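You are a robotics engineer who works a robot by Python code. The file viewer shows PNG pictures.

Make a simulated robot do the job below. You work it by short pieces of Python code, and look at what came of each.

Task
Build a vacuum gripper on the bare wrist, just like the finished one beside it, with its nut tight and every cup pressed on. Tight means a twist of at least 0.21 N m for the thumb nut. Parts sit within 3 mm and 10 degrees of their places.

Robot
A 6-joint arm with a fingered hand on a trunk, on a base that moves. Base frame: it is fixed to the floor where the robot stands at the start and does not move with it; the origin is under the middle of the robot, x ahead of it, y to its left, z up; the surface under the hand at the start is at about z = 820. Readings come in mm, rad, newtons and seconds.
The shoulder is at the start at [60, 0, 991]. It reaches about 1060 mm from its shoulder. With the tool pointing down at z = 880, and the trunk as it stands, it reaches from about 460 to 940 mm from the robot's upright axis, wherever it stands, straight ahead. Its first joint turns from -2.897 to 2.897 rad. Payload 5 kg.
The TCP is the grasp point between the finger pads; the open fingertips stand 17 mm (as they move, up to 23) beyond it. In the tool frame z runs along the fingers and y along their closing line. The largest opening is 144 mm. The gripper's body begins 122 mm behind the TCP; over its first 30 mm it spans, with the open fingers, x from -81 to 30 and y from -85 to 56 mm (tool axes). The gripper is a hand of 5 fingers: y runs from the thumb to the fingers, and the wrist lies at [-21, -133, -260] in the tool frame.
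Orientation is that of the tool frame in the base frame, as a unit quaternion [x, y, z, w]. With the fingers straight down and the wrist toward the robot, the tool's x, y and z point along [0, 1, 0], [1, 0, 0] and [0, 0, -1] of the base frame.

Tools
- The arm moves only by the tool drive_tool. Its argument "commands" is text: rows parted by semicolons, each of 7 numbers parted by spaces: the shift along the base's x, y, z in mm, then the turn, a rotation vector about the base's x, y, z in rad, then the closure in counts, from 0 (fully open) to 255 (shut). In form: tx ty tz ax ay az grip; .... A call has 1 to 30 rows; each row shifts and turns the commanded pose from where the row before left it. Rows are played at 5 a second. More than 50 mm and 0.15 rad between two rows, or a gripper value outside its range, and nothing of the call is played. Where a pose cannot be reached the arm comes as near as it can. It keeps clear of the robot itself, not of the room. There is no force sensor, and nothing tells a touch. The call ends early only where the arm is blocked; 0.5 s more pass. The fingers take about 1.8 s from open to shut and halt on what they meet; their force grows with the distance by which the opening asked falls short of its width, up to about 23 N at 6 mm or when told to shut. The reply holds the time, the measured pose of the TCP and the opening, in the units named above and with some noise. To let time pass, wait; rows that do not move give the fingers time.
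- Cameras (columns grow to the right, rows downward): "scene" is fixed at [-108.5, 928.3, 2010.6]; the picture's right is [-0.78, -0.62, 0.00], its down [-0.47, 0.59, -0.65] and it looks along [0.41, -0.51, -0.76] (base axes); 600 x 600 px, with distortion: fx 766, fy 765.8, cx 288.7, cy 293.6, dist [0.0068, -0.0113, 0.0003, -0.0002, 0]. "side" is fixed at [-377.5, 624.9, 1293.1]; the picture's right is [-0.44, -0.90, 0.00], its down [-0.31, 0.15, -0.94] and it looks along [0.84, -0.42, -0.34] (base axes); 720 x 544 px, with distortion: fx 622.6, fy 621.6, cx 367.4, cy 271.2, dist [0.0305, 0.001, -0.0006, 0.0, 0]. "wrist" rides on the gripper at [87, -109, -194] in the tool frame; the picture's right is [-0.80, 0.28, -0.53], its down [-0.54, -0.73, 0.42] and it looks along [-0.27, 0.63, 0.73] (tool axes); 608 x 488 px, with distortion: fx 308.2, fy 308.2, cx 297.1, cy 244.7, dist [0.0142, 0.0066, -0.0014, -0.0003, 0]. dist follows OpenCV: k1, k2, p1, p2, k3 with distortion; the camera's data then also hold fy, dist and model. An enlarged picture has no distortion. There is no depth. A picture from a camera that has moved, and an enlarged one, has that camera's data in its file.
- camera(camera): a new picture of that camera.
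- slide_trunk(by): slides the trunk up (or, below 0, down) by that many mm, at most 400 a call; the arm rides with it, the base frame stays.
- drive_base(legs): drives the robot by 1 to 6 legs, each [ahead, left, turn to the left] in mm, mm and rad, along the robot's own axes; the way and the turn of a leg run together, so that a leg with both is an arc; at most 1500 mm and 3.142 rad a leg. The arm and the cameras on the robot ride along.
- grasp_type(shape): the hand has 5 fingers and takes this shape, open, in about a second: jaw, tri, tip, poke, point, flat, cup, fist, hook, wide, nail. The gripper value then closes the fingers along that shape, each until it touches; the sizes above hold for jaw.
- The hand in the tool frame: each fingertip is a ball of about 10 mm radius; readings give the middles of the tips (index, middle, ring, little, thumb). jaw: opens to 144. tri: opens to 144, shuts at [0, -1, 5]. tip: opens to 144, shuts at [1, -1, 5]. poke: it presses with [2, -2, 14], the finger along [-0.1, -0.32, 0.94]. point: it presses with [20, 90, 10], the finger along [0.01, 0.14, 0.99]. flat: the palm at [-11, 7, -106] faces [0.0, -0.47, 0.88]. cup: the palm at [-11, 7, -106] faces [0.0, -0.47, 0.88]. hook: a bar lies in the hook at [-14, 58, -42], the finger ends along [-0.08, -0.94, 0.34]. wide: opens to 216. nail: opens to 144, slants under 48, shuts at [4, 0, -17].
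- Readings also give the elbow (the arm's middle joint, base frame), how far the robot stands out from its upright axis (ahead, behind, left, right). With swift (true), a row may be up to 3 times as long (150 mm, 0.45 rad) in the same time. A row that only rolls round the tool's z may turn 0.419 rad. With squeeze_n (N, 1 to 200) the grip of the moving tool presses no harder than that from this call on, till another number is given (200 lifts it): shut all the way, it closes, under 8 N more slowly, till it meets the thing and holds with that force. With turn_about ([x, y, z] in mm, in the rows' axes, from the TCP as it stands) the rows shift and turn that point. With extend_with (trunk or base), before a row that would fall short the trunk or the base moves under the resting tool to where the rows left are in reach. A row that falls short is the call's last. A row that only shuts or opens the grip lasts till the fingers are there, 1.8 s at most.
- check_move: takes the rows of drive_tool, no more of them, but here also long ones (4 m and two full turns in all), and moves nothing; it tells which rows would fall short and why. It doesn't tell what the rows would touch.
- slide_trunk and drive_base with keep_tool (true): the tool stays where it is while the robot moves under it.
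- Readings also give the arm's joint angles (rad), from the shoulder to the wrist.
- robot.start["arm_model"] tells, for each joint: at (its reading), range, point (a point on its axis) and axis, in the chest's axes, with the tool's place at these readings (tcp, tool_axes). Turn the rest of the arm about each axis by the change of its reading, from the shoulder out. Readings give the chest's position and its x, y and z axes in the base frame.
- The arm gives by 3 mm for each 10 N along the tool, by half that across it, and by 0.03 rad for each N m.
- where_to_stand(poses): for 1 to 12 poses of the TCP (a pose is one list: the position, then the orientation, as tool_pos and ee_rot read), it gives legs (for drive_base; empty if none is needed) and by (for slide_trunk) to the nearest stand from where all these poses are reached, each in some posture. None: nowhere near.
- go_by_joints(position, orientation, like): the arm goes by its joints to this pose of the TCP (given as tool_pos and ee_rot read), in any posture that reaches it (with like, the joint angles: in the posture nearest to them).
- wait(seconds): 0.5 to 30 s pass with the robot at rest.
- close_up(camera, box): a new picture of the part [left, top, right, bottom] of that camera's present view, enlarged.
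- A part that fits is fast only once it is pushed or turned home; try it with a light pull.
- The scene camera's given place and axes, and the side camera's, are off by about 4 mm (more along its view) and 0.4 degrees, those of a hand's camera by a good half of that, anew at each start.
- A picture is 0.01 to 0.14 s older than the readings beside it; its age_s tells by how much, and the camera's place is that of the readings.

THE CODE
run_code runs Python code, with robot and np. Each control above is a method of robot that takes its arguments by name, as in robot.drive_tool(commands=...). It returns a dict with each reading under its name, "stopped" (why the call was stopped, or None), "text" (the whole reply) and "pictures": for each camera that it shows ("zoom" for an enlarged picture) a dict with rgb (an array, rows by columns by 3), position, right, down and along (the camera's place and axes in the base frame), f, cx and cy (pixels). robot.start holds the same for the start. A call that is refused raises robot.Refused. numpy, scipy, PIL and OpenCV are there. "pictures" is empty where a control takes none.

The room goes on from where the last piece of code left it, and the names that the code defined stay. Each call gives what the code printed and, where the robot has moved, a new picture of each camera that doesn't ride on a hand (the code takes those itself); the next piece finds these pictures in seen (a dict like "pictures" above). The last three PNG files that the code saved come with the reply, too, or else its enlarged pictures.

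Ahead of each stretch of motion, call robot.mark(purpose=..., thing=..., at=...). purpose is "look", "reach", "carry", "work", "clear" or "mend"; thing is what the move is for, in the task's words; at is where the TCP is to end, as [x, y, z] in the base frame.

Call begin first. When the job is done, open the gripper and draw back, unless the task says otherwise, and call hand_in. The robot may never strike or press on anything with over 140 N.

Request:
begin()

```text
The code runs in /workdir/runs/start0.
t: 0.0
tool_pos: [537.1, -35.4, 1127.9]
ee_rot: [0.707, 0.707, 0.0, 0.0]
grip_width: 143.9
shape: jaw
fingertips: [[9.3, 81.1, 4.3], [-15.8, 81.5, 5.8], [-38.3, 82.9, 0.0], [-60.9, 80.5, -25.6], [-0.1, -83.3, 3.0]]
joint angles: [0.166, -0.283, 0.0, 1.836, -0.182, 1.117, -0.506]
elbow: [3.7, 10.8, 1343.4]
trunk travel left (down, up): [-400.0, 190.0]
robot x, y, heading: [2.2, -0.1, 0.002]
stands out: [645.0, 319.0, 319.0, 319.0]
chest position: [1.0, -0.7, 989.8]
chest axes: [[1.0, 0.0, -0.0004], [0.0, 1.0, -0.0003], [0.0004, 0.0003, 1.0]]
at 0 s; pictures: scene, side
```

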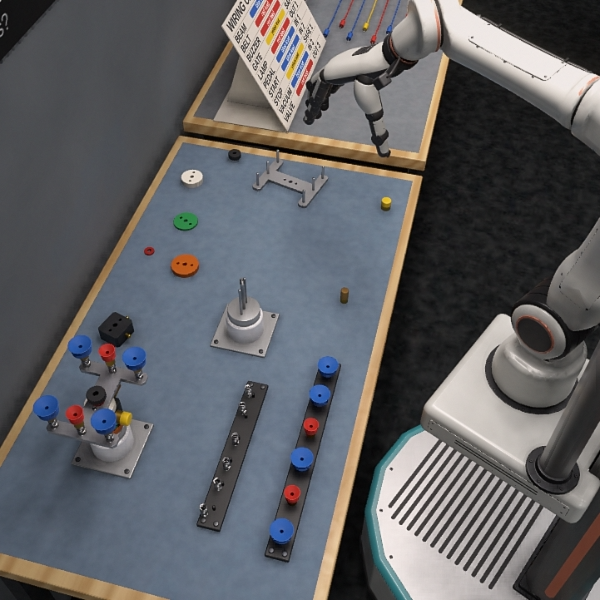

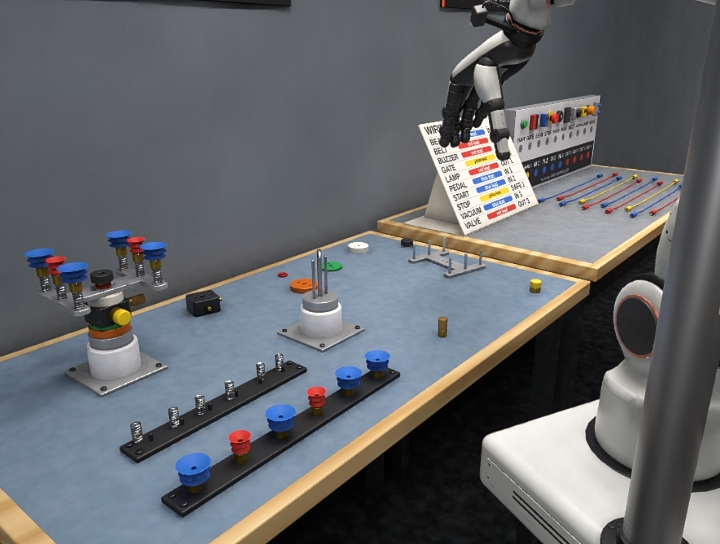

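```python
import json
print({k:v for k,v in robot.start.items() if k not in('pictures','text')})
from PIL import Image
def zoom(cam,box,name):
    r=robot.close_up(camera=cam,box=box)
    p=r['pictures']['zoom']
    Image.fromarray(p['rgb']).save(name)
    return p
z1=zoom('side',[10,215,190,395],'z1.png')
z2=zoom('scene',[20,320,180,480],'z2.png')
print({k:v for k,v in z1.items() if k!='rgb'}, z1['rgb'].shape)
```

```text
{'stopped': None, 't': 0.0, 'tool_pos': [537.1, -35.4, 1127.9], 'ee_rot': [0.707, 0.707, 0.0, 0.0], 'grip_width': 143.9, 'shape': 'jaw', 'fingertips': [[9.3, 81.1, 4.3], [-15.8, 81.5, 5.8], [-38.3, 82.9, 0.0], [-60.9, 80.5, -25.6], [-0.1, -83.3, 3.0]], 'joint angles': [0.166, -0.283, 0.0, 1.836, -0.182, 1.117, -0.506], 'elbow': [3.7, 10.8, 1343.4], 'trunk travel left (down, up)': [-400.0, 190.0], 'robot x, y, heading': [2.2, -0.1, 0.002], 'stands out': [645.0, 319.0, 319.0, 319.0], 'chest position': [1.0, -0.7, 989.8], 'chest axes': [[1.0, 0.0, -0.0004], [0.0, 1.0, -0.0003], [0.0004, 0.0003, 1.0]], 'arm_model': {'at': [0.16528, -0.28292, 0.0, 1.83539, -0.18117, 1.11701, -0.50597], 'range': [[-2.86234, 2.86234], [-1.46608, 2.05949], [0.0, 0.0], [0.03491, 2.56563], [-2.86234, 2.86234], [-2.86234, 2.86234], [-3.00197, 3.00197]], 'point': [[59.7, -0.3, -171.4], [59.6, -0.3, 0.3], [30.4, 4.5, 102.2], [-0.8, 9.6, 350.8], [127.9, -11.9, 392.4], [403.0, -57.8, 397.6], [445.2, -57.7, 341.7]], 'axis': [[0.0004, 0.0003, -1.0], [0.1645, 0.9864, 0.0004], [0.0, 0.0, 0.0], [0.1645, 0.9864, 0.0004], [0.9862, -0.1645, 0.0186], [0.6363, 0.7574, -0.1464], [0.6021, 0.0002, -0.7984]], 'slides': [False, False, False, False, False, False, False], 'tcp': [536.5, -36.4, 137.5], 'tool_axes': [[0.0001, 1.0, 0.0004], [1.0, -0.0001, 0.0004], [0.0004, 0.0004, -1.0]]}}
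{'position': array([-377.5,  624.9, 1293.1]), 'right': array([-0.4424, -0.8968,  0.    ]), 'down': array([-0.3068,  0.1513, -0.9397]), 'along': array([ 0.8427, -0.4157, -0.3421]), 'f': 1892.7, 'cx': 1107.1, 'cy': 170.4, 'age_s': 0.094} (546, 720, 3)
at 0 s; pictures: z1.png, z2.png
```

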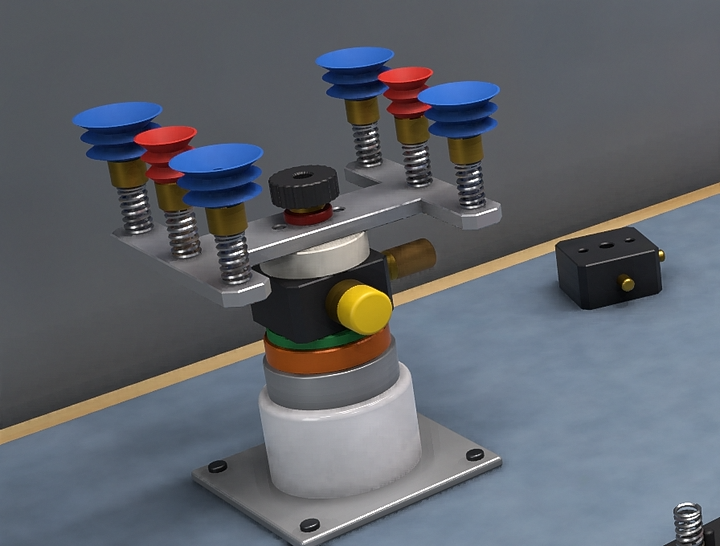

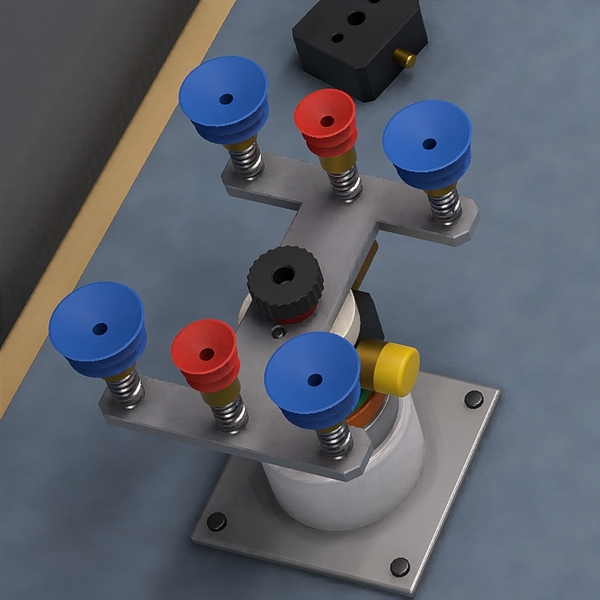

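```python
z3=zoom('side',[60,255,160,355],'z1.png')
z4=zoom('scene',[130,135,250,290],'z2.png')
z5=zoom('scene',[230,135,350,220],'z3.png')
```

```text
at 0 s; pictures: z1.png, z2.png, z3.png
```

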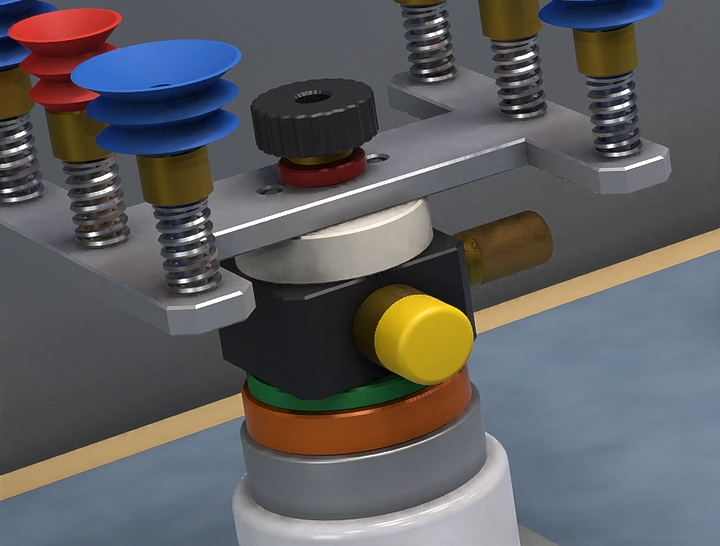

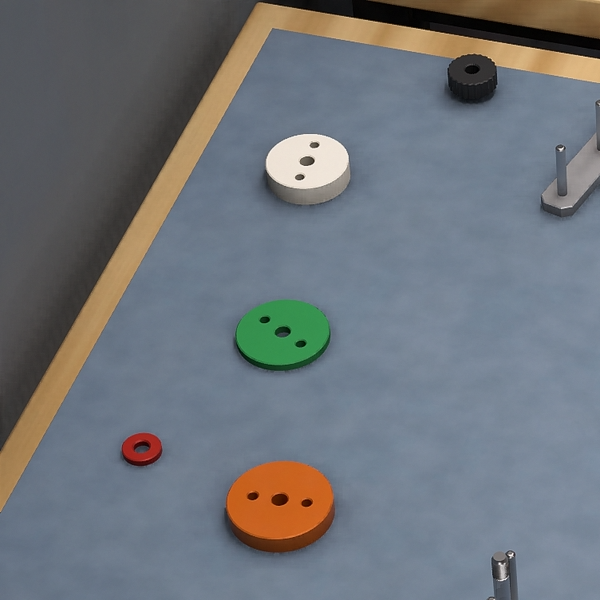

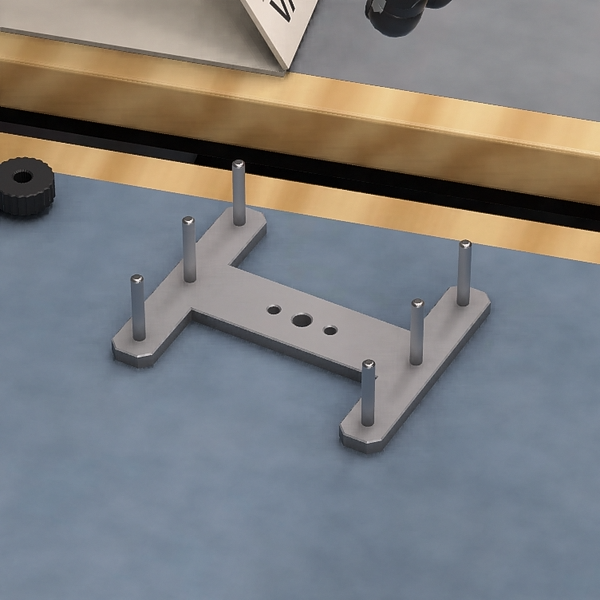

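```python
z6=zoom('side',[265,230,385,360],'z1.png')
z7=zoom('scene',[195,265,295,365],'z2.png')
z8=zoom('scene',[180,345,360,570],'z3.png')
```

```text
at 0 s; pictures: z1.png, z2.png, z3.png
```

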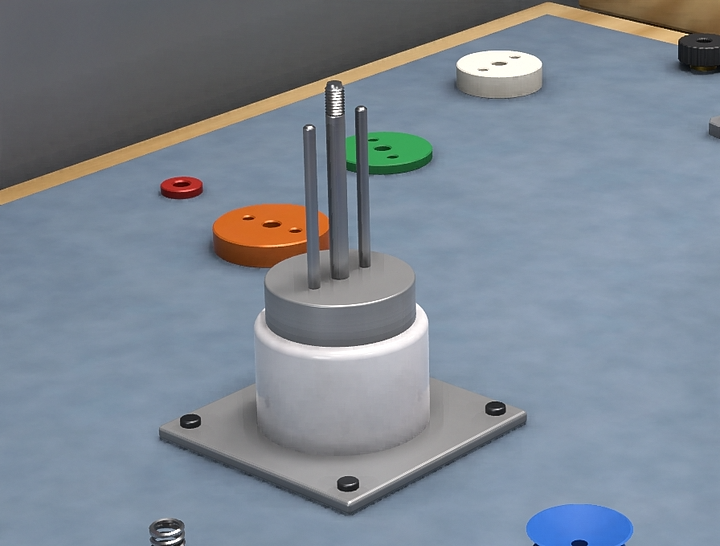

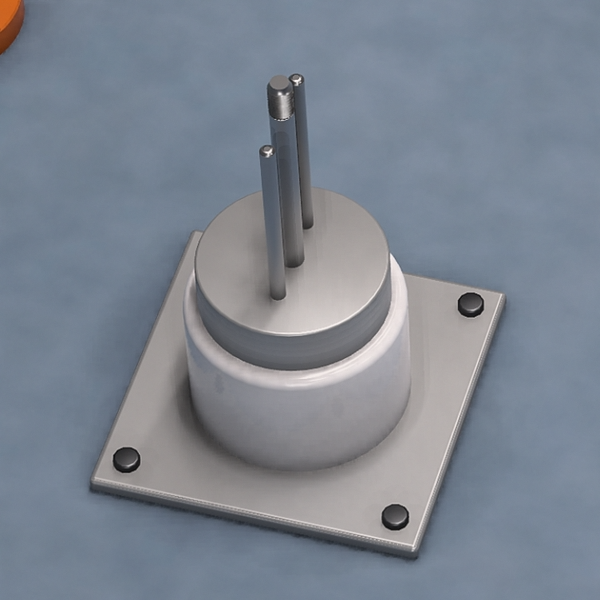

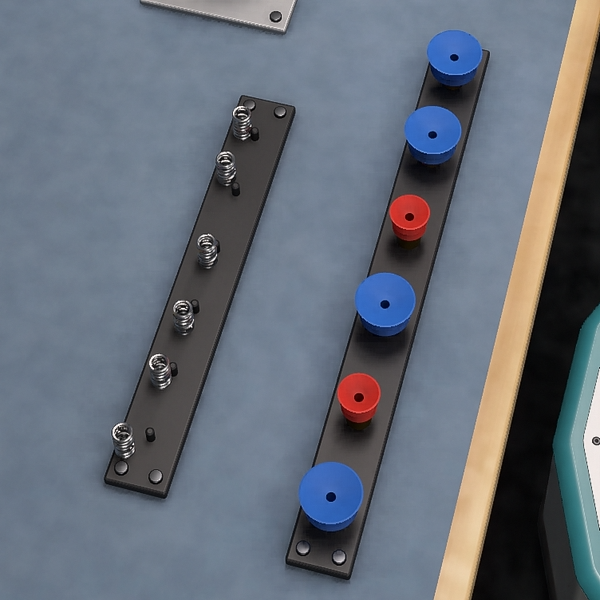

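```python
z9=zoom('side',[115,385,235,465],'z1.png')
z10=zoom('side',[205,335,325,425],'z2.png')
z11=zoom('side',[160,395,310,520],'z3.png')
```

```text
at 0 s; pictures: z1.png, z2.png, z3.png
```

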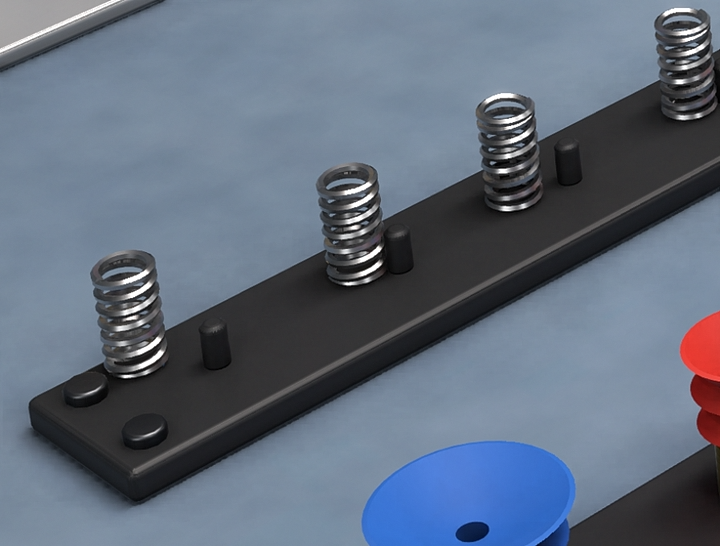

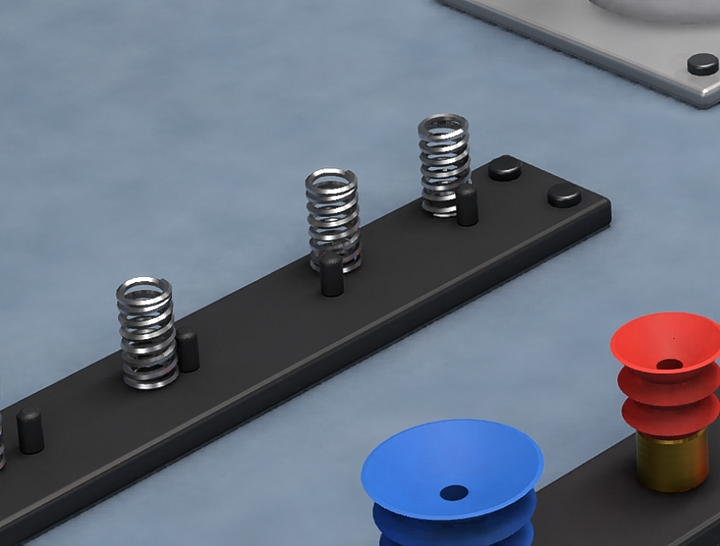

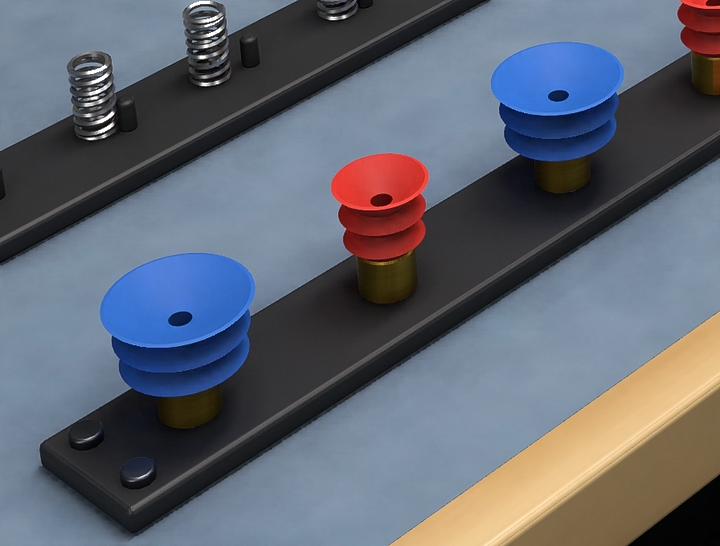

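```python
z12=zoom('side',[165,270,245,330],'z1.png')
z13=zoom('scene',[80,295,150,365],'z2.png')
z14=zoom('side',[390,225,560,350],'z3.png')
```

```text
at 0 s; pictures: z1.png, z2.png, z3.png
```

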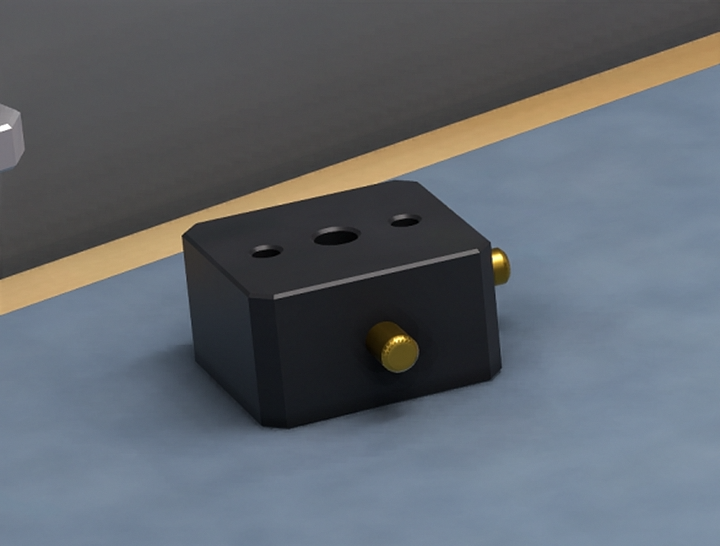

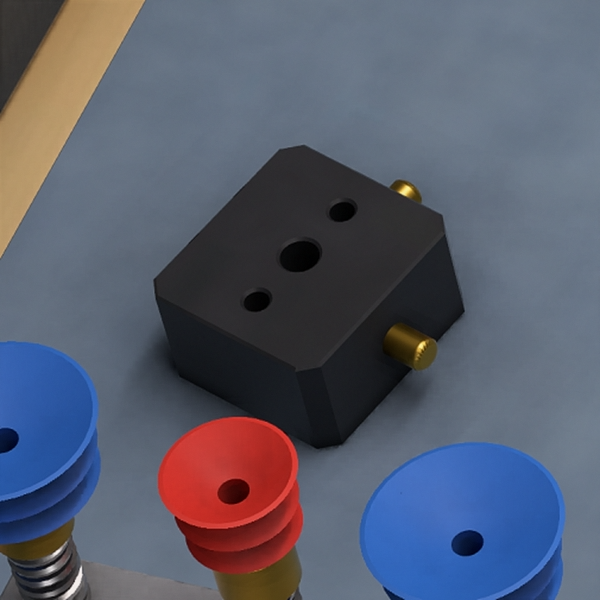

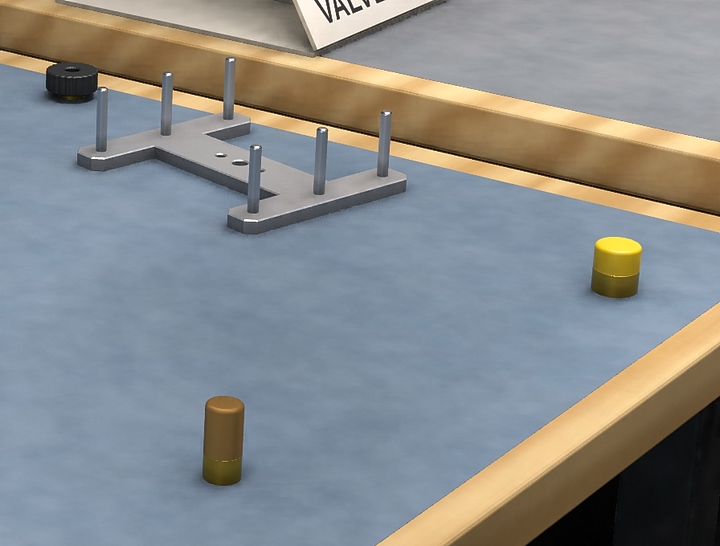

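```python
import cv2
r=robot.camera(camera='wrist')
print(r['text'])
w0=r['pictures']['wrist']
print({k:v for k,v in w0.items() if k!='rgb'})
Image.fromarray(w0['rgb']).resize((1216,976),Image.LANCZOS).save('z1.png')
for c in ('scene','side'):
    print({k:v for k,v in robot.start['pictures'][c].items() if k!='rgb'})
zz=zoom('side',[400,0,600,190],'z2.png')
zz=zoom('scene',[280,0,460,180],'z3.png')
```

```text
taken
{'position': array([ 429. ,   49.3, 1321.1]), 'right': array([ 0.2837, -0.7965,  0.534 ]), 'down': array([-0.7255, -0.5424, -0.4235]), 'along': array([ 0.627 , -0.2673, -0.7317]), 'f': 308.2, 'cx': 297.1, 'cy': 244.7, 'fy': 308.2, 'dist': array([ 0.0142,  0.0066, -0.0014, -0.0003,  0.    ]), 'model': 'radial', 'age_s': 0.044}
{'position': array([-108.5,  928.3, 2010.6]), 'right': array([-0.781 , -0.6245,  0.    ]), 'down': array([-0.4744,  0.5933, -0.6503]), 'along': array([ 0.4061, -0.5079, -0.7596]), 'f': 766.0, 'cx': 288.7, 'cy': 293.6, 'fy': 765.8, 'dist': array([ 0.0068, -0.0113,  0.0003, -0.0002,  0.    ]), 'model': 'radial', 'age_s': 0.071}
{'position': array([-377.5,  624.9, 1293.1]), 'right': array([-0.4424, -0.8968,  0.    ]), 'down': array([-0.3068,  0.1513, -0.9397]), 'along': array([ 0.8427, -0.4157, -0.3421]), 'f': 622.6, 'cx': 367.4, 'cy': 271.2, 'fy': 621.6, 'dist': array([ 0.0305,  0.001 , -0.0006,  0.    ,  0.    ]), 'model': 'radial', 'age_s': 0.094}
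at 0 s; pictures: z1.png, z2.png, z3.png
```

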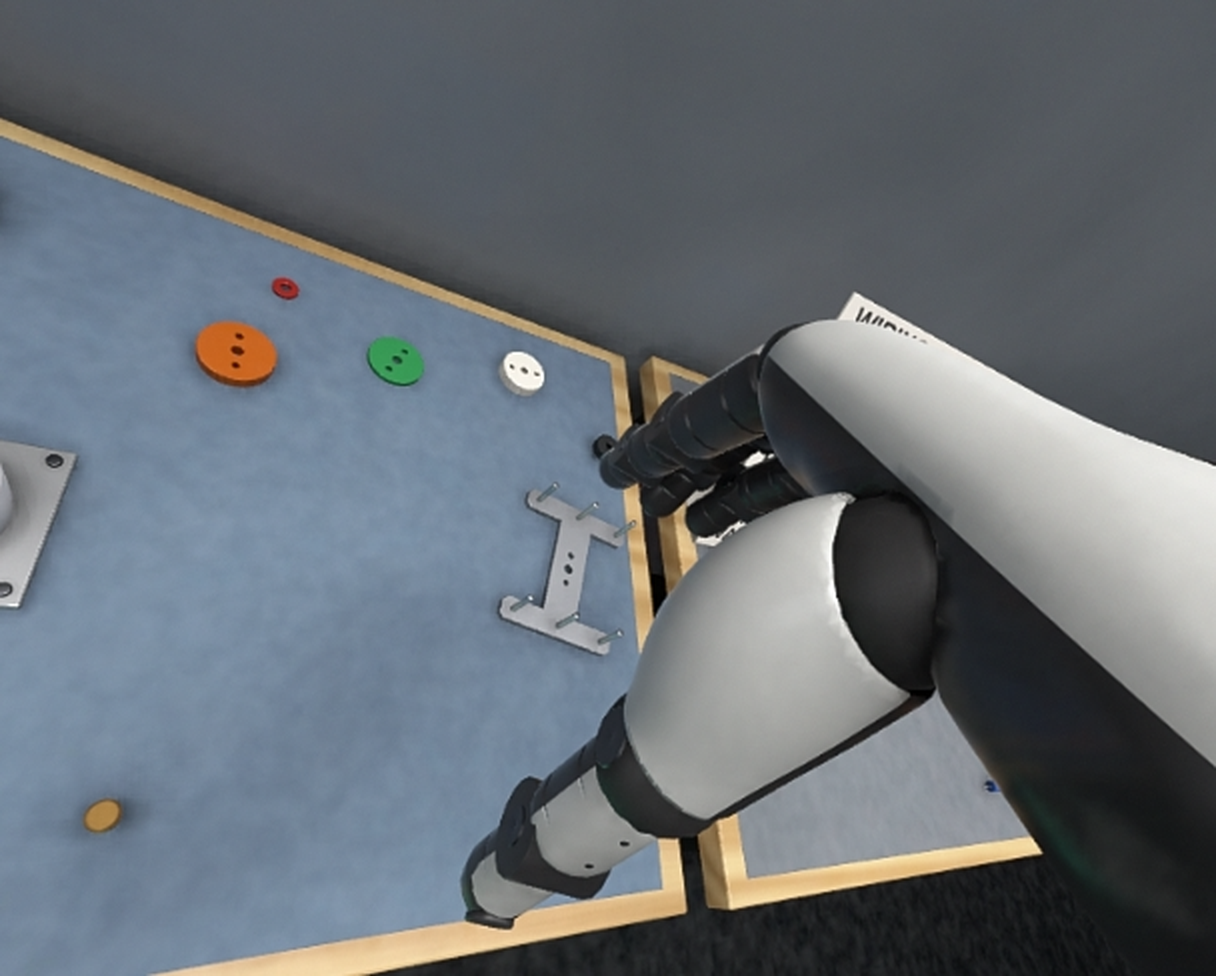

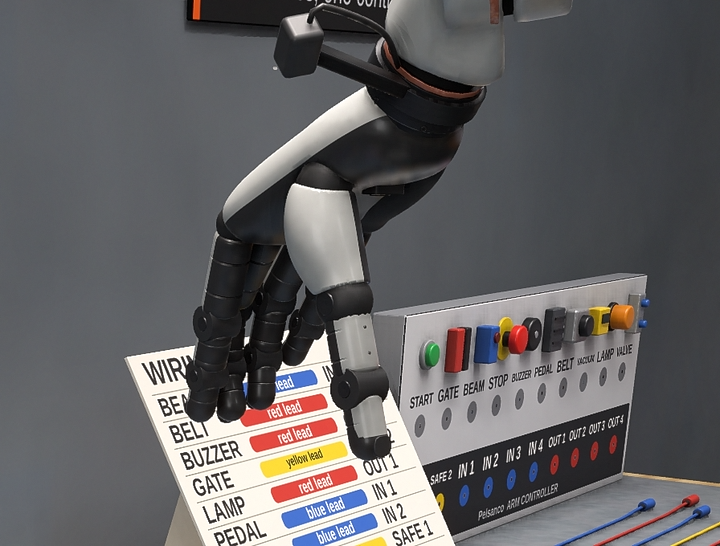

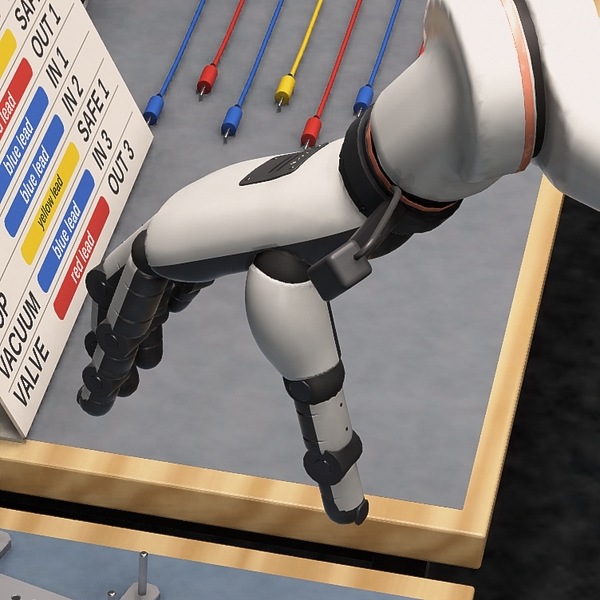

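```python
from scipy.spatial.transform import Rotation as Rot
from scipy.optimize import least_squares
np.set_printoptions(precision=2,suppress=True,linewidth=160)
CORR={'scene':np.zeros(6),'side':np.zeros(6),'wrist':np.zeros(6)}
def cam_of(p):
    pos=np.array(p['position'])
    if np.linalg.norm(pos-[-108.5,928.3,2010.6])<1: return 'scene'
    if np.linalg.norm(pos-[-377.5,624.9,1293.1])<1: return 'side'
    return 'wrist'
def campose(p,corr=None):
    c=(corr or CORR)[cam_of(p)]
    R=np.array([p['right'],p['down'],p['along']],float).T
    U,_,Vt=np.linalg.svd(R);R=U@Vt
    t=np.array(p['position'],float)+R@c[:3]
    return R@Rot.from_rotvec(c[3:]).as_matrix(),t
def Kof(p): return np.array([[p['f'],0,p['cx']],[0,p.get('fy',p['f']),p['cy']],[0,0,1.]])
def proj(p,X,corr=None):
    R,t=campose(p,corr);X=np.atleast_2d(np.array(X,float))
    Y=(X-t)@R
    x=Y[:,0]/Y[:,2];y=Y[:,1]/Y[:,2]
    if p.get('dist') is not None:
        k1,k2,p1,p2,k3=p['dist'];r2=x*x+y*y;g=1+k1*r2+k2*r2*r2+k3*r2**3
        x,y=x*g+2*p1*x*y+p2*(r2+2*x*x),y*g+p1*(r2+2*y*y)+2*p2*x*y
    return np.c_[p['f']*x+p['cx'],p.get('fy',p['f'])*y+p['cy']]
def ray(p,uv,corr=None):
    R,t=campose(p,corr)
    if p.get('dist') is not None:
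        n=cv2.undistortPoints(np.array([[uv]],float),Kof(p),np.array(p['dist'],float))[0,0]
    else: n=[(uv[0]-p['cx'])/p['f'],(uv[1]-p['cy'])/p.get('fy',p['f'])]
    d=R@np.array([n[0],n[1],1.]);return t,d/np.linalg.norm(d)
def onz(p,uv,z,corr=None):
    t,d=ray(p,uv,corr);return t+d*(z-t[2])/d[2]
def tri(obs,corr=None):
    A=np.zeros((3,3));b=np.zeros(3);rs=[]
    for p,uv in obs:
        t,d=ray(p,uv,corr);M=np.eye(3)-np.outer(d,d);A+=M;b+=M@t;rs.append((M,t))
    X=np.linalg.solve(A,b)
    return X,[round(float(np.linalg.norm(M@(X-t))),2) for M,t in rs]
OBS={
'post':[(z6,(335,83)),(z7,(279,82))],
'pinA':[(z6,(309,126)),(z7,(267,150))],
'pinB':[(z6,(362,107)),(z7,(296,77))],
'postb':[(z6,(340,275)),(z7,(294,260))],
'b1':[(z6,(190,419)),(z7,(126,458))],
'b2':[(z6,(348,482)),(z7,(395,516))],
'b3':[(z6,(495,407)),(z7,(470,303))],
'orange':[(z6,(271,224)),(z4,(280,499.5)),(w0,(237/2-.25,350/2-.25))],
'green':[(z6,(382,148)),(z4,(283,331.5)),(w0,(397/2-.25,359/2-.25))],
'white':[(z6,(499.5,63)),(z4,(307,160.5)),(w0,(524/2-.25,370/2-.25))],
'washer':[(z6,(181.5,184)),(z4,(142,446)),(w0,(286/2-.25,287/2-.25))],
'nut':[(z14,(72,68)),(z5,(22,176))],
'H':[(z14,(240,162)),(z5,(301.5,320)),(w0,(568/2-.25,569/2-.25))],
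'H1':[(z14,(103,88)),(z5,(137,278))],
'H2':[(z14,(168,73)),(z5,(188,219))],
'H3':[(z14,(230,59)),(z5,(238,163))],
'H4':[(z14,(255,146)),(z5,(369,364))],
'H5':[(z14,(322,128)),(z5,(418,302))],
'H6':[(z14,(386,112)),(z5,(465,243))],
'block':[(z12,(337,236)),(z13,(300,255))],
'blA':[(z12,(266,252)),(z13,(257,299))],
'blB':[(z12,(404,220)),(z13,(343,210))],
'blS':[(z12,(400,354)),(z13,(426,354))],
'mnut':[(z1,(303,174)),(z2,(284,274))],
}
for k,o in OBS.items(): print(k,*tri(o))
```

```text
post [533.58 263.14 975.55] [1.13, 1.13]
pinA [526.9  277.25 961.86] [1.05, 1.05]
pinB [539.36 249.58 961.87] [1.16, 1.16]
postb [530.55 264.81 895.38] [0.81, 0.81]
b1 [554.33 323.23 833.5 ] [0.4, 0.4]
b2 [472.02 287.41 834.11] [0.42, 0.42]
b3 [508.32 206.5  834.39] [1.07, 1.07]
orange [748.86 212.   831.77] [2.48, 5.42, 4.25]
green [842.66 112.52 826.53] [3.15, 5.73, 4.81]
white [925.01   3.14 836.03] [3.53, 5.0, 4.51]
washer [841.3  226.29 824.77] [2.63, 5.08, 4.23]
nut [ 890.33 -111.33  845.31] [2.63, 2.63]
H [ 740.42 -131.33  830.19] [3.88, 6.02, 4.59]
H1 [780.58 -67.13 870.41] [2.63, 2.63]
H2 [ 789.05 -113.09  870.26] [2.9, 2.9]
H3 [ 796.63 -158.19  870.26] [3.32, 3.32]
H4 [662.71 -86.01 871.03] [2.99, 2.99]
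H5 [ 670.81 -131.93  871.39] [3.18, 3.18]
H6 [ 679.17 -177.81  870.97] [3.38, 3.38]
block [721.75 424.4  852.97] [0.16, 0.16]
blA [720.09 439.07 852.78] [0.31, 0.31]
blB [723.24 410.01 853.53] [0.42, 0.42]
blS [689.2  420.04 838.46] [0.29, 0.29]
mnut [550.4  594.48 983.09] [0.63, 0.63]
at 0 s; pictures: none, as the robot has not moved
```

```python
for i in range(6):
    r=robot.camera(camera='wrist');p=r['pictures']['wrist']
    print(p['position'],np.array(p['along'])*1000,np.array(p['right'])*1000,[k for k in r.keys()])
r=robot.check_move(commands="200 250 -280 0 0 0 0")
print(r['text']); print(r.keys())
print([m for m in dir(robot) if not m.startswith('_')])
```

```text
[ 429.    49.3 1321.1] [ 627.  -267.3 -731.7] [ 283.7 -796.5  534. ] ['stopped', 'text', 'taken', 'pictures']
[ 429.    49.3 1321.1] [ 627.  -267.3 -731.7] [ 283.7 -796.5  534. ] ['stopped', 'text', 'taken', 'pictures']
[ 429.    49.3 1321.1] [ 627.  -267.3 -731.7] [ 283.7 -796.5  534. ] ['stopped', 'text', 'taken', 'pictures']
[ 429.    49.3 1321.1] [ 627.  -267.3 -731.7] [ 283.7 -796.5  534. ] ['stopped', 'text', 'taken', 'pictures']
[ 429.    49.3 1321.1] [ 627.  -267.3 -731.7] [ 283.7 -796.5  534. ] ['stopped', 'text', 'taken', 'pictures']
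[ 429.    49.3 1321.1] [ 627.  -267.3 -731.7] [ 283.7 -796.5  534. ] ['stopped', 'text', 'taken', 'pictures']
every row is in reach
fingertips at the last pose, as now bent (base frame): [[818.0, 223.0, 843.0], [819.0, 198.0, 842.0], [820.0, 175.0, 848.0], [817.0, 153.0, 874.0], [654.0, 214.0, 845.0]]
dict_keys(['stopped', 'text', 'every row is in reach', 'fingertips at the last pose, as now bent (base frame)', 'pictures'])
['Refused', 'start']
at 0 s; pictures: scene, side
```

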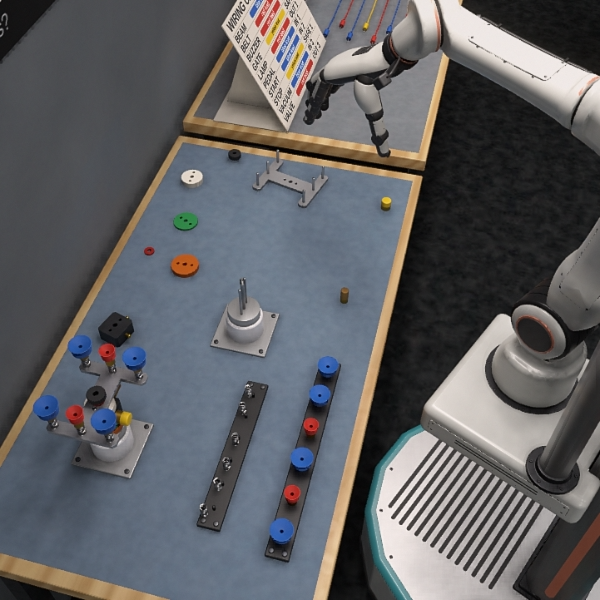

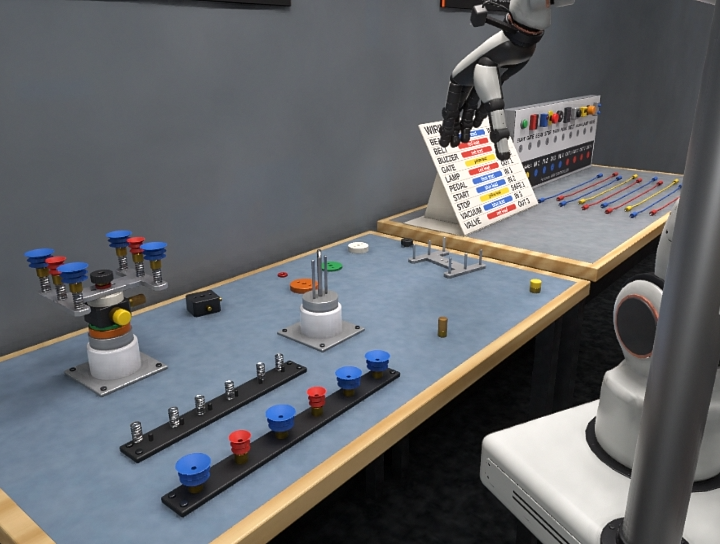

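```python
wz1=zoom('wrist',[85,125,285,225],'z1.png')
wz2=zoom('wrist',[235,225,335,335],'z2.png')
wz3=zoom('wrist',[0,205,100,425],'z3.png')
print(wz1['rgb'].shape,wz2['rgb'].shape,wz3['rgb'].shape,wz1['f'],wz2['f'],wz3['f'])
```

```text
(486, 608, 3) (486, 608, 3) (486, 608, 3) 945.8 1363.0 689.1
at 0 s; pictures: z1.png, z2.png, z3.png
```

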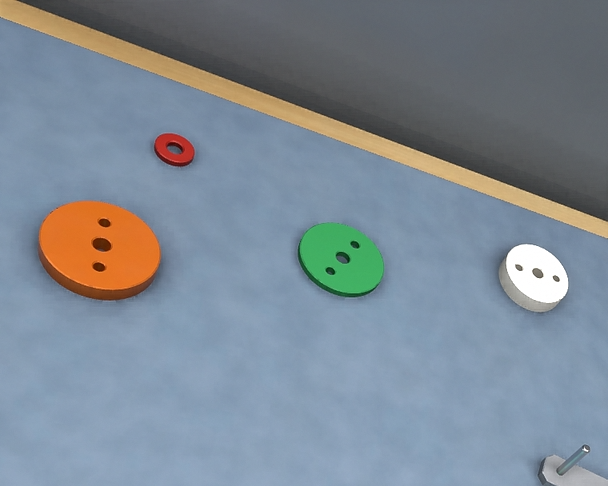

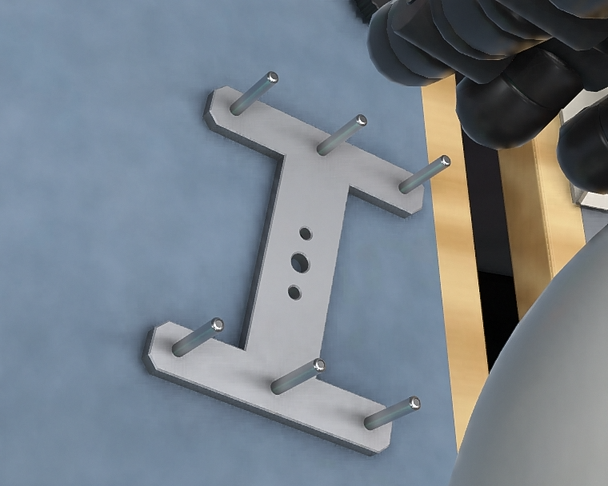

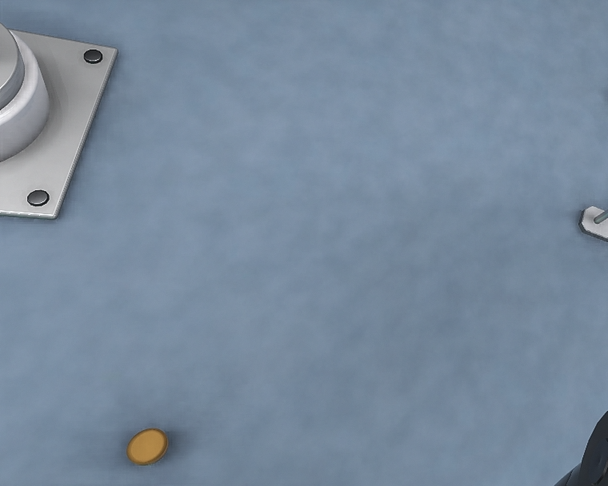

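```python
OBS['orange'][2]=(wz1,(101.5,244.5));OBS['green'][2]=(wz1,(343,258));OBS['white'][2]=(wz1,(537.5,273));OBS['washer'][2]=(wz1,(175,148))
OBS['H'][2]=(wz2,(299.5,263))
for k,uv in zip(['H1','H2','H3','H4','H5','H6'],[(273,76),(362,119.5),(446,159.5),(218,324),(320,365.5),(415,403)]): OBS[k].append((wz2,uv))
OBS['b3'].append((wz3,(37.5,198)))
OBS['sil']=[(z14,(224,403)),(wz3,(147,446))]
OBS['c1']=[(z11,(180,318)),(z8,(330.5,496.5))]
OBS['c2']=[(z11,(381,200)),(z8,(359,397))]
OBS['c3']=[(z11,(560,96)),(z8,(385,303.5))]
OBS['c4']=[(z10,(669,365)),(z8,(409.5,216.5))]
OBS['mb1']=[(z1,(217,466)),(z2,(217,521))]
OBS['mb2']=[(z1,(310,524)),(z2,(400,566))]
OBS['mb3']=[(z1,(474,454)),(z2,(474,399))]
SAMEZ=[['H1','H2','H3','H4','H5','H6'],['b1','b2','b3','mb1','mb2','mb3'],['c1','c3'],['c2','c4']]
PTS={}
def BA(verbose=True,sig=0.25):
    global CORR
    names=[k for k in OBS if len(OBS[k])>=2]
    X0=np.array([tri(OBS[k])[0] for k in names])
    def unpack(x): return {'scene':x[:6]*S,'side':x[6:12]*S,'wrist':x[12:18]*S}
    S=np.array([1,1,1,1e-3,1e-3,1e-3])
    def res(x,det=False):
        c=unpack(x);P=x[18:].reshape(-1,3);out=[];D={}
        for k,X in zip(names,P):
            for p,uv in OBS[k]:
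                e=(proj(p,X,c)[0]-uv)/p['f']*np.linalg.norm(X-p['position'])
                out+=list(e/(sig if cam_of(p)!='wrist' else sig*1.5));D.setdefault(k,[]).append((cam_of(p)[:2],np.round(e,2).tolist()))
        pr=np.array([3,3,6,5,5,5.])
        out+=list(x[:6]/pr)+list(x[6:12]/pr)+list(x[12:18]/(pr*.55))
        for g in SAMEZ:
            zs=np.array([P[names.index(k),2] for k in g if k in names])
            if len(zs)>1: out+=list((zs-zs.mean())/0.15)
        out+=EXTRA(dict(zip(names,P)),c)
        return D if det else np.array(out)
    x0=np.r_[CORR['scene']/S,CORR['side']/S,CORR['wrist']/S,X0.ravel()]
    s=least_squares(res,x0,loss='soft_l1',f_scale=2.)
    CORR=unpack(s.x);D=res(s.x,True)
    for k,X in zip(names,s.x[18:].reshape(-1,3)):
        PTS[k]=X
        if verbose: print(k,X,D[k])
    for c in CORR: print(c,CORR[c]/S)
EXTRA=lambda P,c:[]
BA()
```

```text
post [546.03 258.07 971.85] [('si', [-0.05, 0.03]), ('sc', [0.04, -0.04])]
pinA [539.38 272.32 957.9 ] [('si', [-0.01, 0.01]), ('sc', [0.01, -0.01])]
pinB [552.16 244.17 957.76] [('si', [-0.06, 0.03]), ('sc', [0.05, -0.05])]
postb [544.17 259.17 889.65] [('si', [-0.12, 0.07]), ('sc', [0.09, -0.1])]
b1 [568.75 318.3  826.51] [('si', [0.01, 0.15]), ('sc', [-0.04, -0.06])]
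b2 [485.9  281.56 826.48] [('si', [-0.12, 0.06]), ('sc', [0.1, -0.1])]
b3 [522.9  199.28 826.5 ] [('si', [-0.09, -0.05]), ('sc', [0.08, 0.12]), ('wr', [0.14, 0.02])]
orange [755.25 210.67 830.64] [('si', [0.13, 0.07]), ('sc', [-0.14, -0.13]), ('wr', [-0.22, 0.06])]
green [850.13 110.5  824.55] [('si', [0.22, 0.07]), ('sc', [-0.09, -0.03]), ('wr', [-0.17, -0.23])]
white [935.25  -0.46 832.84] [('si', [-0.18, 0.03]), ('sc', [0.14, 0.01]), ('wr', [0.21, -0.03])]
washer [848.27 225.28 823.6 ] [('si', [0.09, -0.12]), ('sc', [-0.06, 0.18]), ('wr', [0.09, 0.01])]
nut [ 912.02 -124.58  836.78] [('si', [-0.22, 0.11]), ('sc', [0.18, -0.15])]
H [ 748.51 -135.68  827.08] [('si', [-0.2, 0.1]), ('sc', [0.25, -0.09]), ('wr', [0.06, -0.17])]
H1 [800.24 -79.46 862.34] [('si', [-0.1, 0.14]), ('sc', [-0.07, -0.08]), ('wr', [0.07, 0.37])]
H2 [ 808.61 -126.06  862.29] [('si', [-0.08, -0.06]), ('sc', [0.06, 0.11]), ('wr', [0.23, -0.0])]
H3 [ 816.58 -172.14  862.24] [('si', [0.09, -0.36]), ('sc', [-0.1, 0.11]), ('wr', [-0.09, 0.14])]
H4 [681.29 -99.51 862.29] [('si', [0.24, -0.01]), ('sc', [-0.29, -0.14]), ('wr', [-0.44, 0.21])]
H5 [ 689.55 -146.36  862.35] [('si', [0.22, 0.14]), ('sc', [-0.13, 0.03]), ('wr', [-0.03, -0.19])]
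H6 [ 697.67 -192.64  862.27] [('si', [0.06, -0.16]), ('sc', [0.01, 0.15]), ('wr', [0.07, -0.13])]
block [735.99 421.8  848.39] [('si', [-0.1, 0.06]), ('sc', [0.07, -0.1])]
blA [734.15 436.71 848.34] [('si', [0.1, -0.06]), ('sc', [-0.07, 0.09])]
blB [737.64 407.19 848.86] [('si', [0.07, -0.04]), ('sc', [-0.05, 0.07])]
blS [703.4  417.29 833.41] [('si', [0.09, -0.06]), ('sc', [-0.06, 0.09])]
mnut [559.7  594.44 982.18] [('si', [-0.07, 0.04]), ('sc', [0.05, -0.07])]
sil [440.1   74.88 851.92] [('si', [0.01, 0.0]), ('wr', [-0.01, -0.02])]
c1 [220.29 544.32 853.88] [('si', [-0.01, 0.14]), ('sc', [-0.03, -0.09])]
c2 [246.45 484.83 854.27] [('si', [0.1, -0.08]), ('sc', [-0.06, 0.11])]
c3 [273.42 424.78 853.82] [('si', [-0.04, -0.12]), ('sc', [0.06, 0.04])]
c4 [299.84 365.74 854.28] [('si', [0.1, -0.04]), ('sc', [-0.08, 0.08])]
mb1 [582.88 654.59 826.46] [('si', [0.01, -0.11]), ('sc', [0.02, 0.06])]
mb2 [500.62 617.5  826.45] [('si', [-0.14, -0.04]), ('sc', [0.12, -0.09])]
mb3 [537.23 535.5  826.49] [('si', [0.06, -0.01]), ('sc', [-0.05, 0.05])]
scene [ 0.36 -1.9   1.17  2.59 -5.11 -0.56]
side [-0.38 -1.44 -6.52 -0.59  1.86  2.21]
wrist [-0.65  0.26  1.99  1.65  1.11  0.82]
at 0 s; pictures: none, as the robot has not moved
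```

```python
from scipy.ndimage import map_coordinates,gaussian_filter
from PIL import ImageDraw
LAST={}
def full(cam):
    LAST[cam]=robot.camera(camera=cam)['pictures'][cam];return LAST[cam]
def zat(cam,X,mag=6,fresh=True):
    p=full(cam) if (cam=='wrist' and fresh) or cam not in LAST else LAST[cam]
    H,W=p['rgb'].shape[:2];u,v=proj(p,X)[0]
    w,h=W/mag/2,H/mag/2
    u=min(max(u,w),W-w);v=min(max(v,h),H-h)
    return robot.close_up(camera=cam,box=[int(round(u-w)),int(round(v-h)),int(round(u+w)),int(round(v+h))])['pictures']['zoom']
def basis(n):
    n=np.array(n,float);n/=np.linalg.norm(n)
    a=np.cross(n,[0,1,0] if abs(n[1])<.9 else [1,0,0]);a/=np.linalg.norm(a)
    if abs(n[2])>.999: a=np.array([1.,0,0]);a-=n*(a@n);a/=np.linalg.norm(a)
    return a,np.cross(n,a),n
def circ(C,r,n=(0,0,1),N=90):
    a,b,_=basis(n);t=np.linspace(0,2*np.pi,N)
    return np.array(C)+r*(np.outer(np.cos(t),a)+np.outer(np.sin(t),b))
def fitc(p,C,r,d=2.5,n=(0,0,1),fixr=False,arc=None,it=3):
    im=gaussian_filter(p['rgb'].astype(float),(0.8,0.8,0));C=np.array(C,float);a,b,_=basis(n)
    th=np.linspace(0,2*np.pi,90,endpoint=False) if arc is None else np.radians(np.linspace(arc[0],arc[1],60))
    for k in range(it):
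        s=np.linspace(-d,d,61);E=[];Wt=[]
        for t in th:
            e=np.cos(t)*a+np.sin(t)*b
            uv=proj(p,C+np.outer(r+s,e))
            pr=np.array([map_coordinates(im[...,c],[uv[:,1],uv[:,0]],order=1,mode='nearest') for c in range(3)])
            g=np.linalg.norm(np.gradient(pr,axis=1),axis=0);i=g[2:-2].argmax()+2
            ww=g[i-2:i+3]**2;ss=(ww*s[i-2:i+3]).sum()/(ww.sum()+1e-9)
            E.append((r+ss)*np.array([np.cos(t),np.sin(t)]));Wt.append(g[i])
        E=np.array(E)
        f=lambda x:np.linalg.norm(E-x[:2],axis=1)-(r if fixr else x[2])
        s_=least_squares(f,[0,0,r],loss='cauchy',f_scale=max(.12,d*.1))
        C=C+s_.x[0]*a+s_.x[1]*b
        if not fixr:r=s_.x[2]
        d=max(d*.6,min(d,.8))
    return C,r,float(np.median(abs(s_.fun)))
def draw(p,curves=(),pts=(),name=None,scale=1,crop=None):
    im=Image.fromarray(p['rgb']);im=im.resize((im.width*scale,im.height*scale),Image.LANCZOS) if scale!=1 else im
    D=ImageDraw.Draw(im)
    for c in curves:
        uv=(proj(p,c)+.5)*scale-.5
        if len(uv)>20:
            for q in uv: D.point(tuple(q),fill=(255,0,255))
        else: D.line([tuple(q) for q in uv],fill=(0,255,0))
    for X in pts:
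        u,v=(proj(p,X)[0]+.5)*scale-.5;D.line([u-4,v,u+4,v],fill=(255,255,0));D.line([u,v-4,u,v+4],fill=(255,255,0))
    if crop is not None:
        X,h=crop;u,v=(proj(p,X)[0]+.5)*scale-.5;im=im.crop((int(u-h),int(v-h),int(u+h),int(v+h)))
    if name: im.save(name)
    return im
def montage(ims,name,cols=3):
    w=max(i.width for i in ims);h=max(i.height for i in ims);rows=(len(ims)+cols-1)//cols
    M=Image.new('RGB',(w*min(cols,len(ims)),h*rows))
    for k,i in enumerate(ims): M.paste(i,((k%cols)*w,(k//cols)*h))
    M.save(name)
ims=[]
for k,r0 in [('orange',30),('green',28),('white',25),('washer',11)]:
    for cam in ('scene','side','wrist'):
        p=zat(cam,PTS[k]);C,r,e=fitc(p,PTS[k],r0,4)
        C2,r2,e2=fitc(p,PTS[k],4.7,1.5)
        print(k,cam,C,round(r,2),round(e,2),'hole',C2,round(r2,2),round(e2,2))
        ims.append(draw(p,[circ(C,r),circ([C[0],C[1],820],r),circ(C2,r2,N=30)],scale=2,crop=(C,210)))
montage(ims[:6],'z1.png');montage(ims[6:],'z2.png')
```

```text
orange scene [755.38 210.9  830.64] 29.01 0.06 hole [755.41 210.84 830.64] 4.45 0.09
orange side [754.79 210.52 830.64] 29.44 0.2 hole [754.85 210.75 830.64] 4.1 0.19
orange wrist [755.47 210.53 830.64] 29.0 0.04 hole [755.46 210.51 830.64] 4.5 0.08
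green scene [850.34 110.81 824.55] 27.08 0.09 hole [850.34 110.8  824.55] 4.51 0.09
green side [850.62 112.36 824.55] 28.62 0.52 hole [850.05 110.64 824.55] 4.19 0.2
green wrist [850.32 110.67 824.55] 27.07 0.08 hole [850.2  110.63 824.55] 4.52 0.09
white scene [935.37  -0.07 832.84] 25.06 0.08 hole [935.4   -0.13 832.84] 4.42 0.09
white side [934.93  -0.01 832.84] 25.44 0.35 hole [934.83  -0.12 832.84] 4.1 0.2
white wrist [935.17  -0.31 832.84] 25.11 0.09 hole [935.12  -0.35 832.84] 4.42 0.1
washer scene [848.44 225.74 823.6 ] 11.0 0.08 hole [848.26 225.83 823.6 ] 4.47 0.08
washer side [848.2  225.52 823.6 ] 11.23 0.27 hole [847.79 225.7  823.6 ] 4.12 0.29
washer wrist [848.25 225.59 823.6 ] 10.99 0.06 hole [848.11 225.52 823.6 ] 4.46 0.08
at 0 s; pictures: z1.png, z2.png
```

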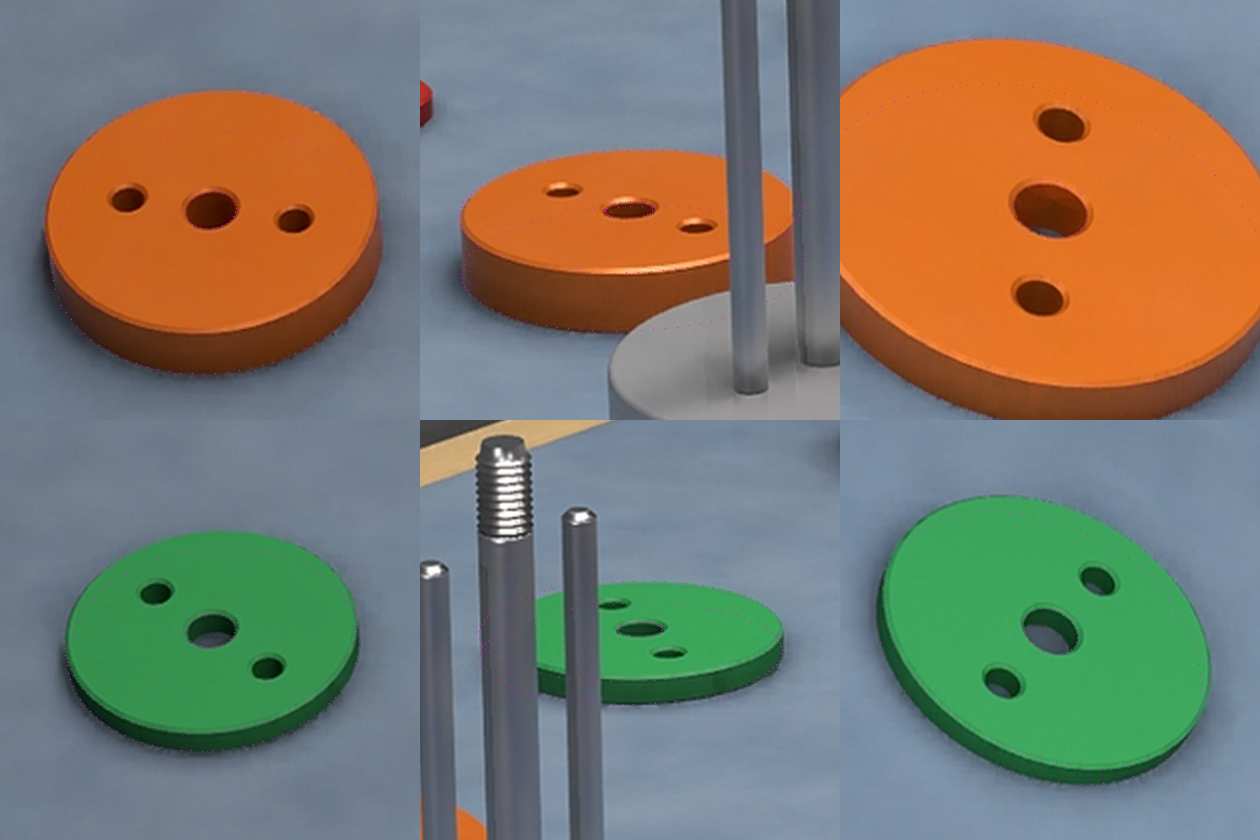

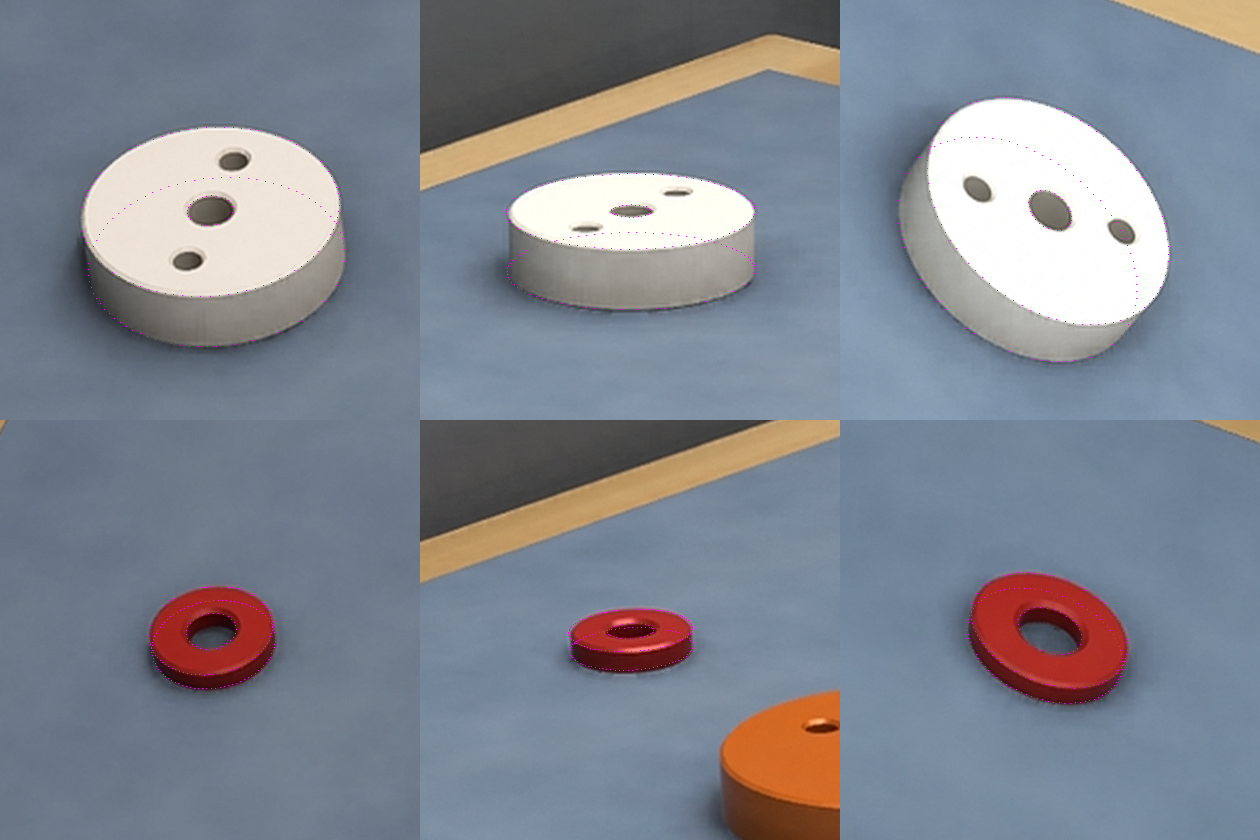

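```python
st=robot.start
Rt=Rot.from_quat(st['ee_rot']).as_matrix();T=np.array(st['tool_pos'])
tips=np.array(st['fingertips'])@Rt.T+T
def ball(p,C,r=10):
    n=np.array(C)-campose(p)[1];return circ(C,r,n,60)
ims=[]
for cam in('scene','side','wrist'):
    for i in (4,0):
        p=zat(cam,tips[i],6 if cam!='wrist' else 4)
        ims.append(draw(p,[ball(p,t) for t in tips],tips,scale=2 if cam!='wrist' else 1,crop=(tips[i],220)))
montage([ims[0],ims[2],ims[4],ims[1],ims[3],ims[5]],'z1.png')
```

```text
at 0 s; pictures: z1.png
```

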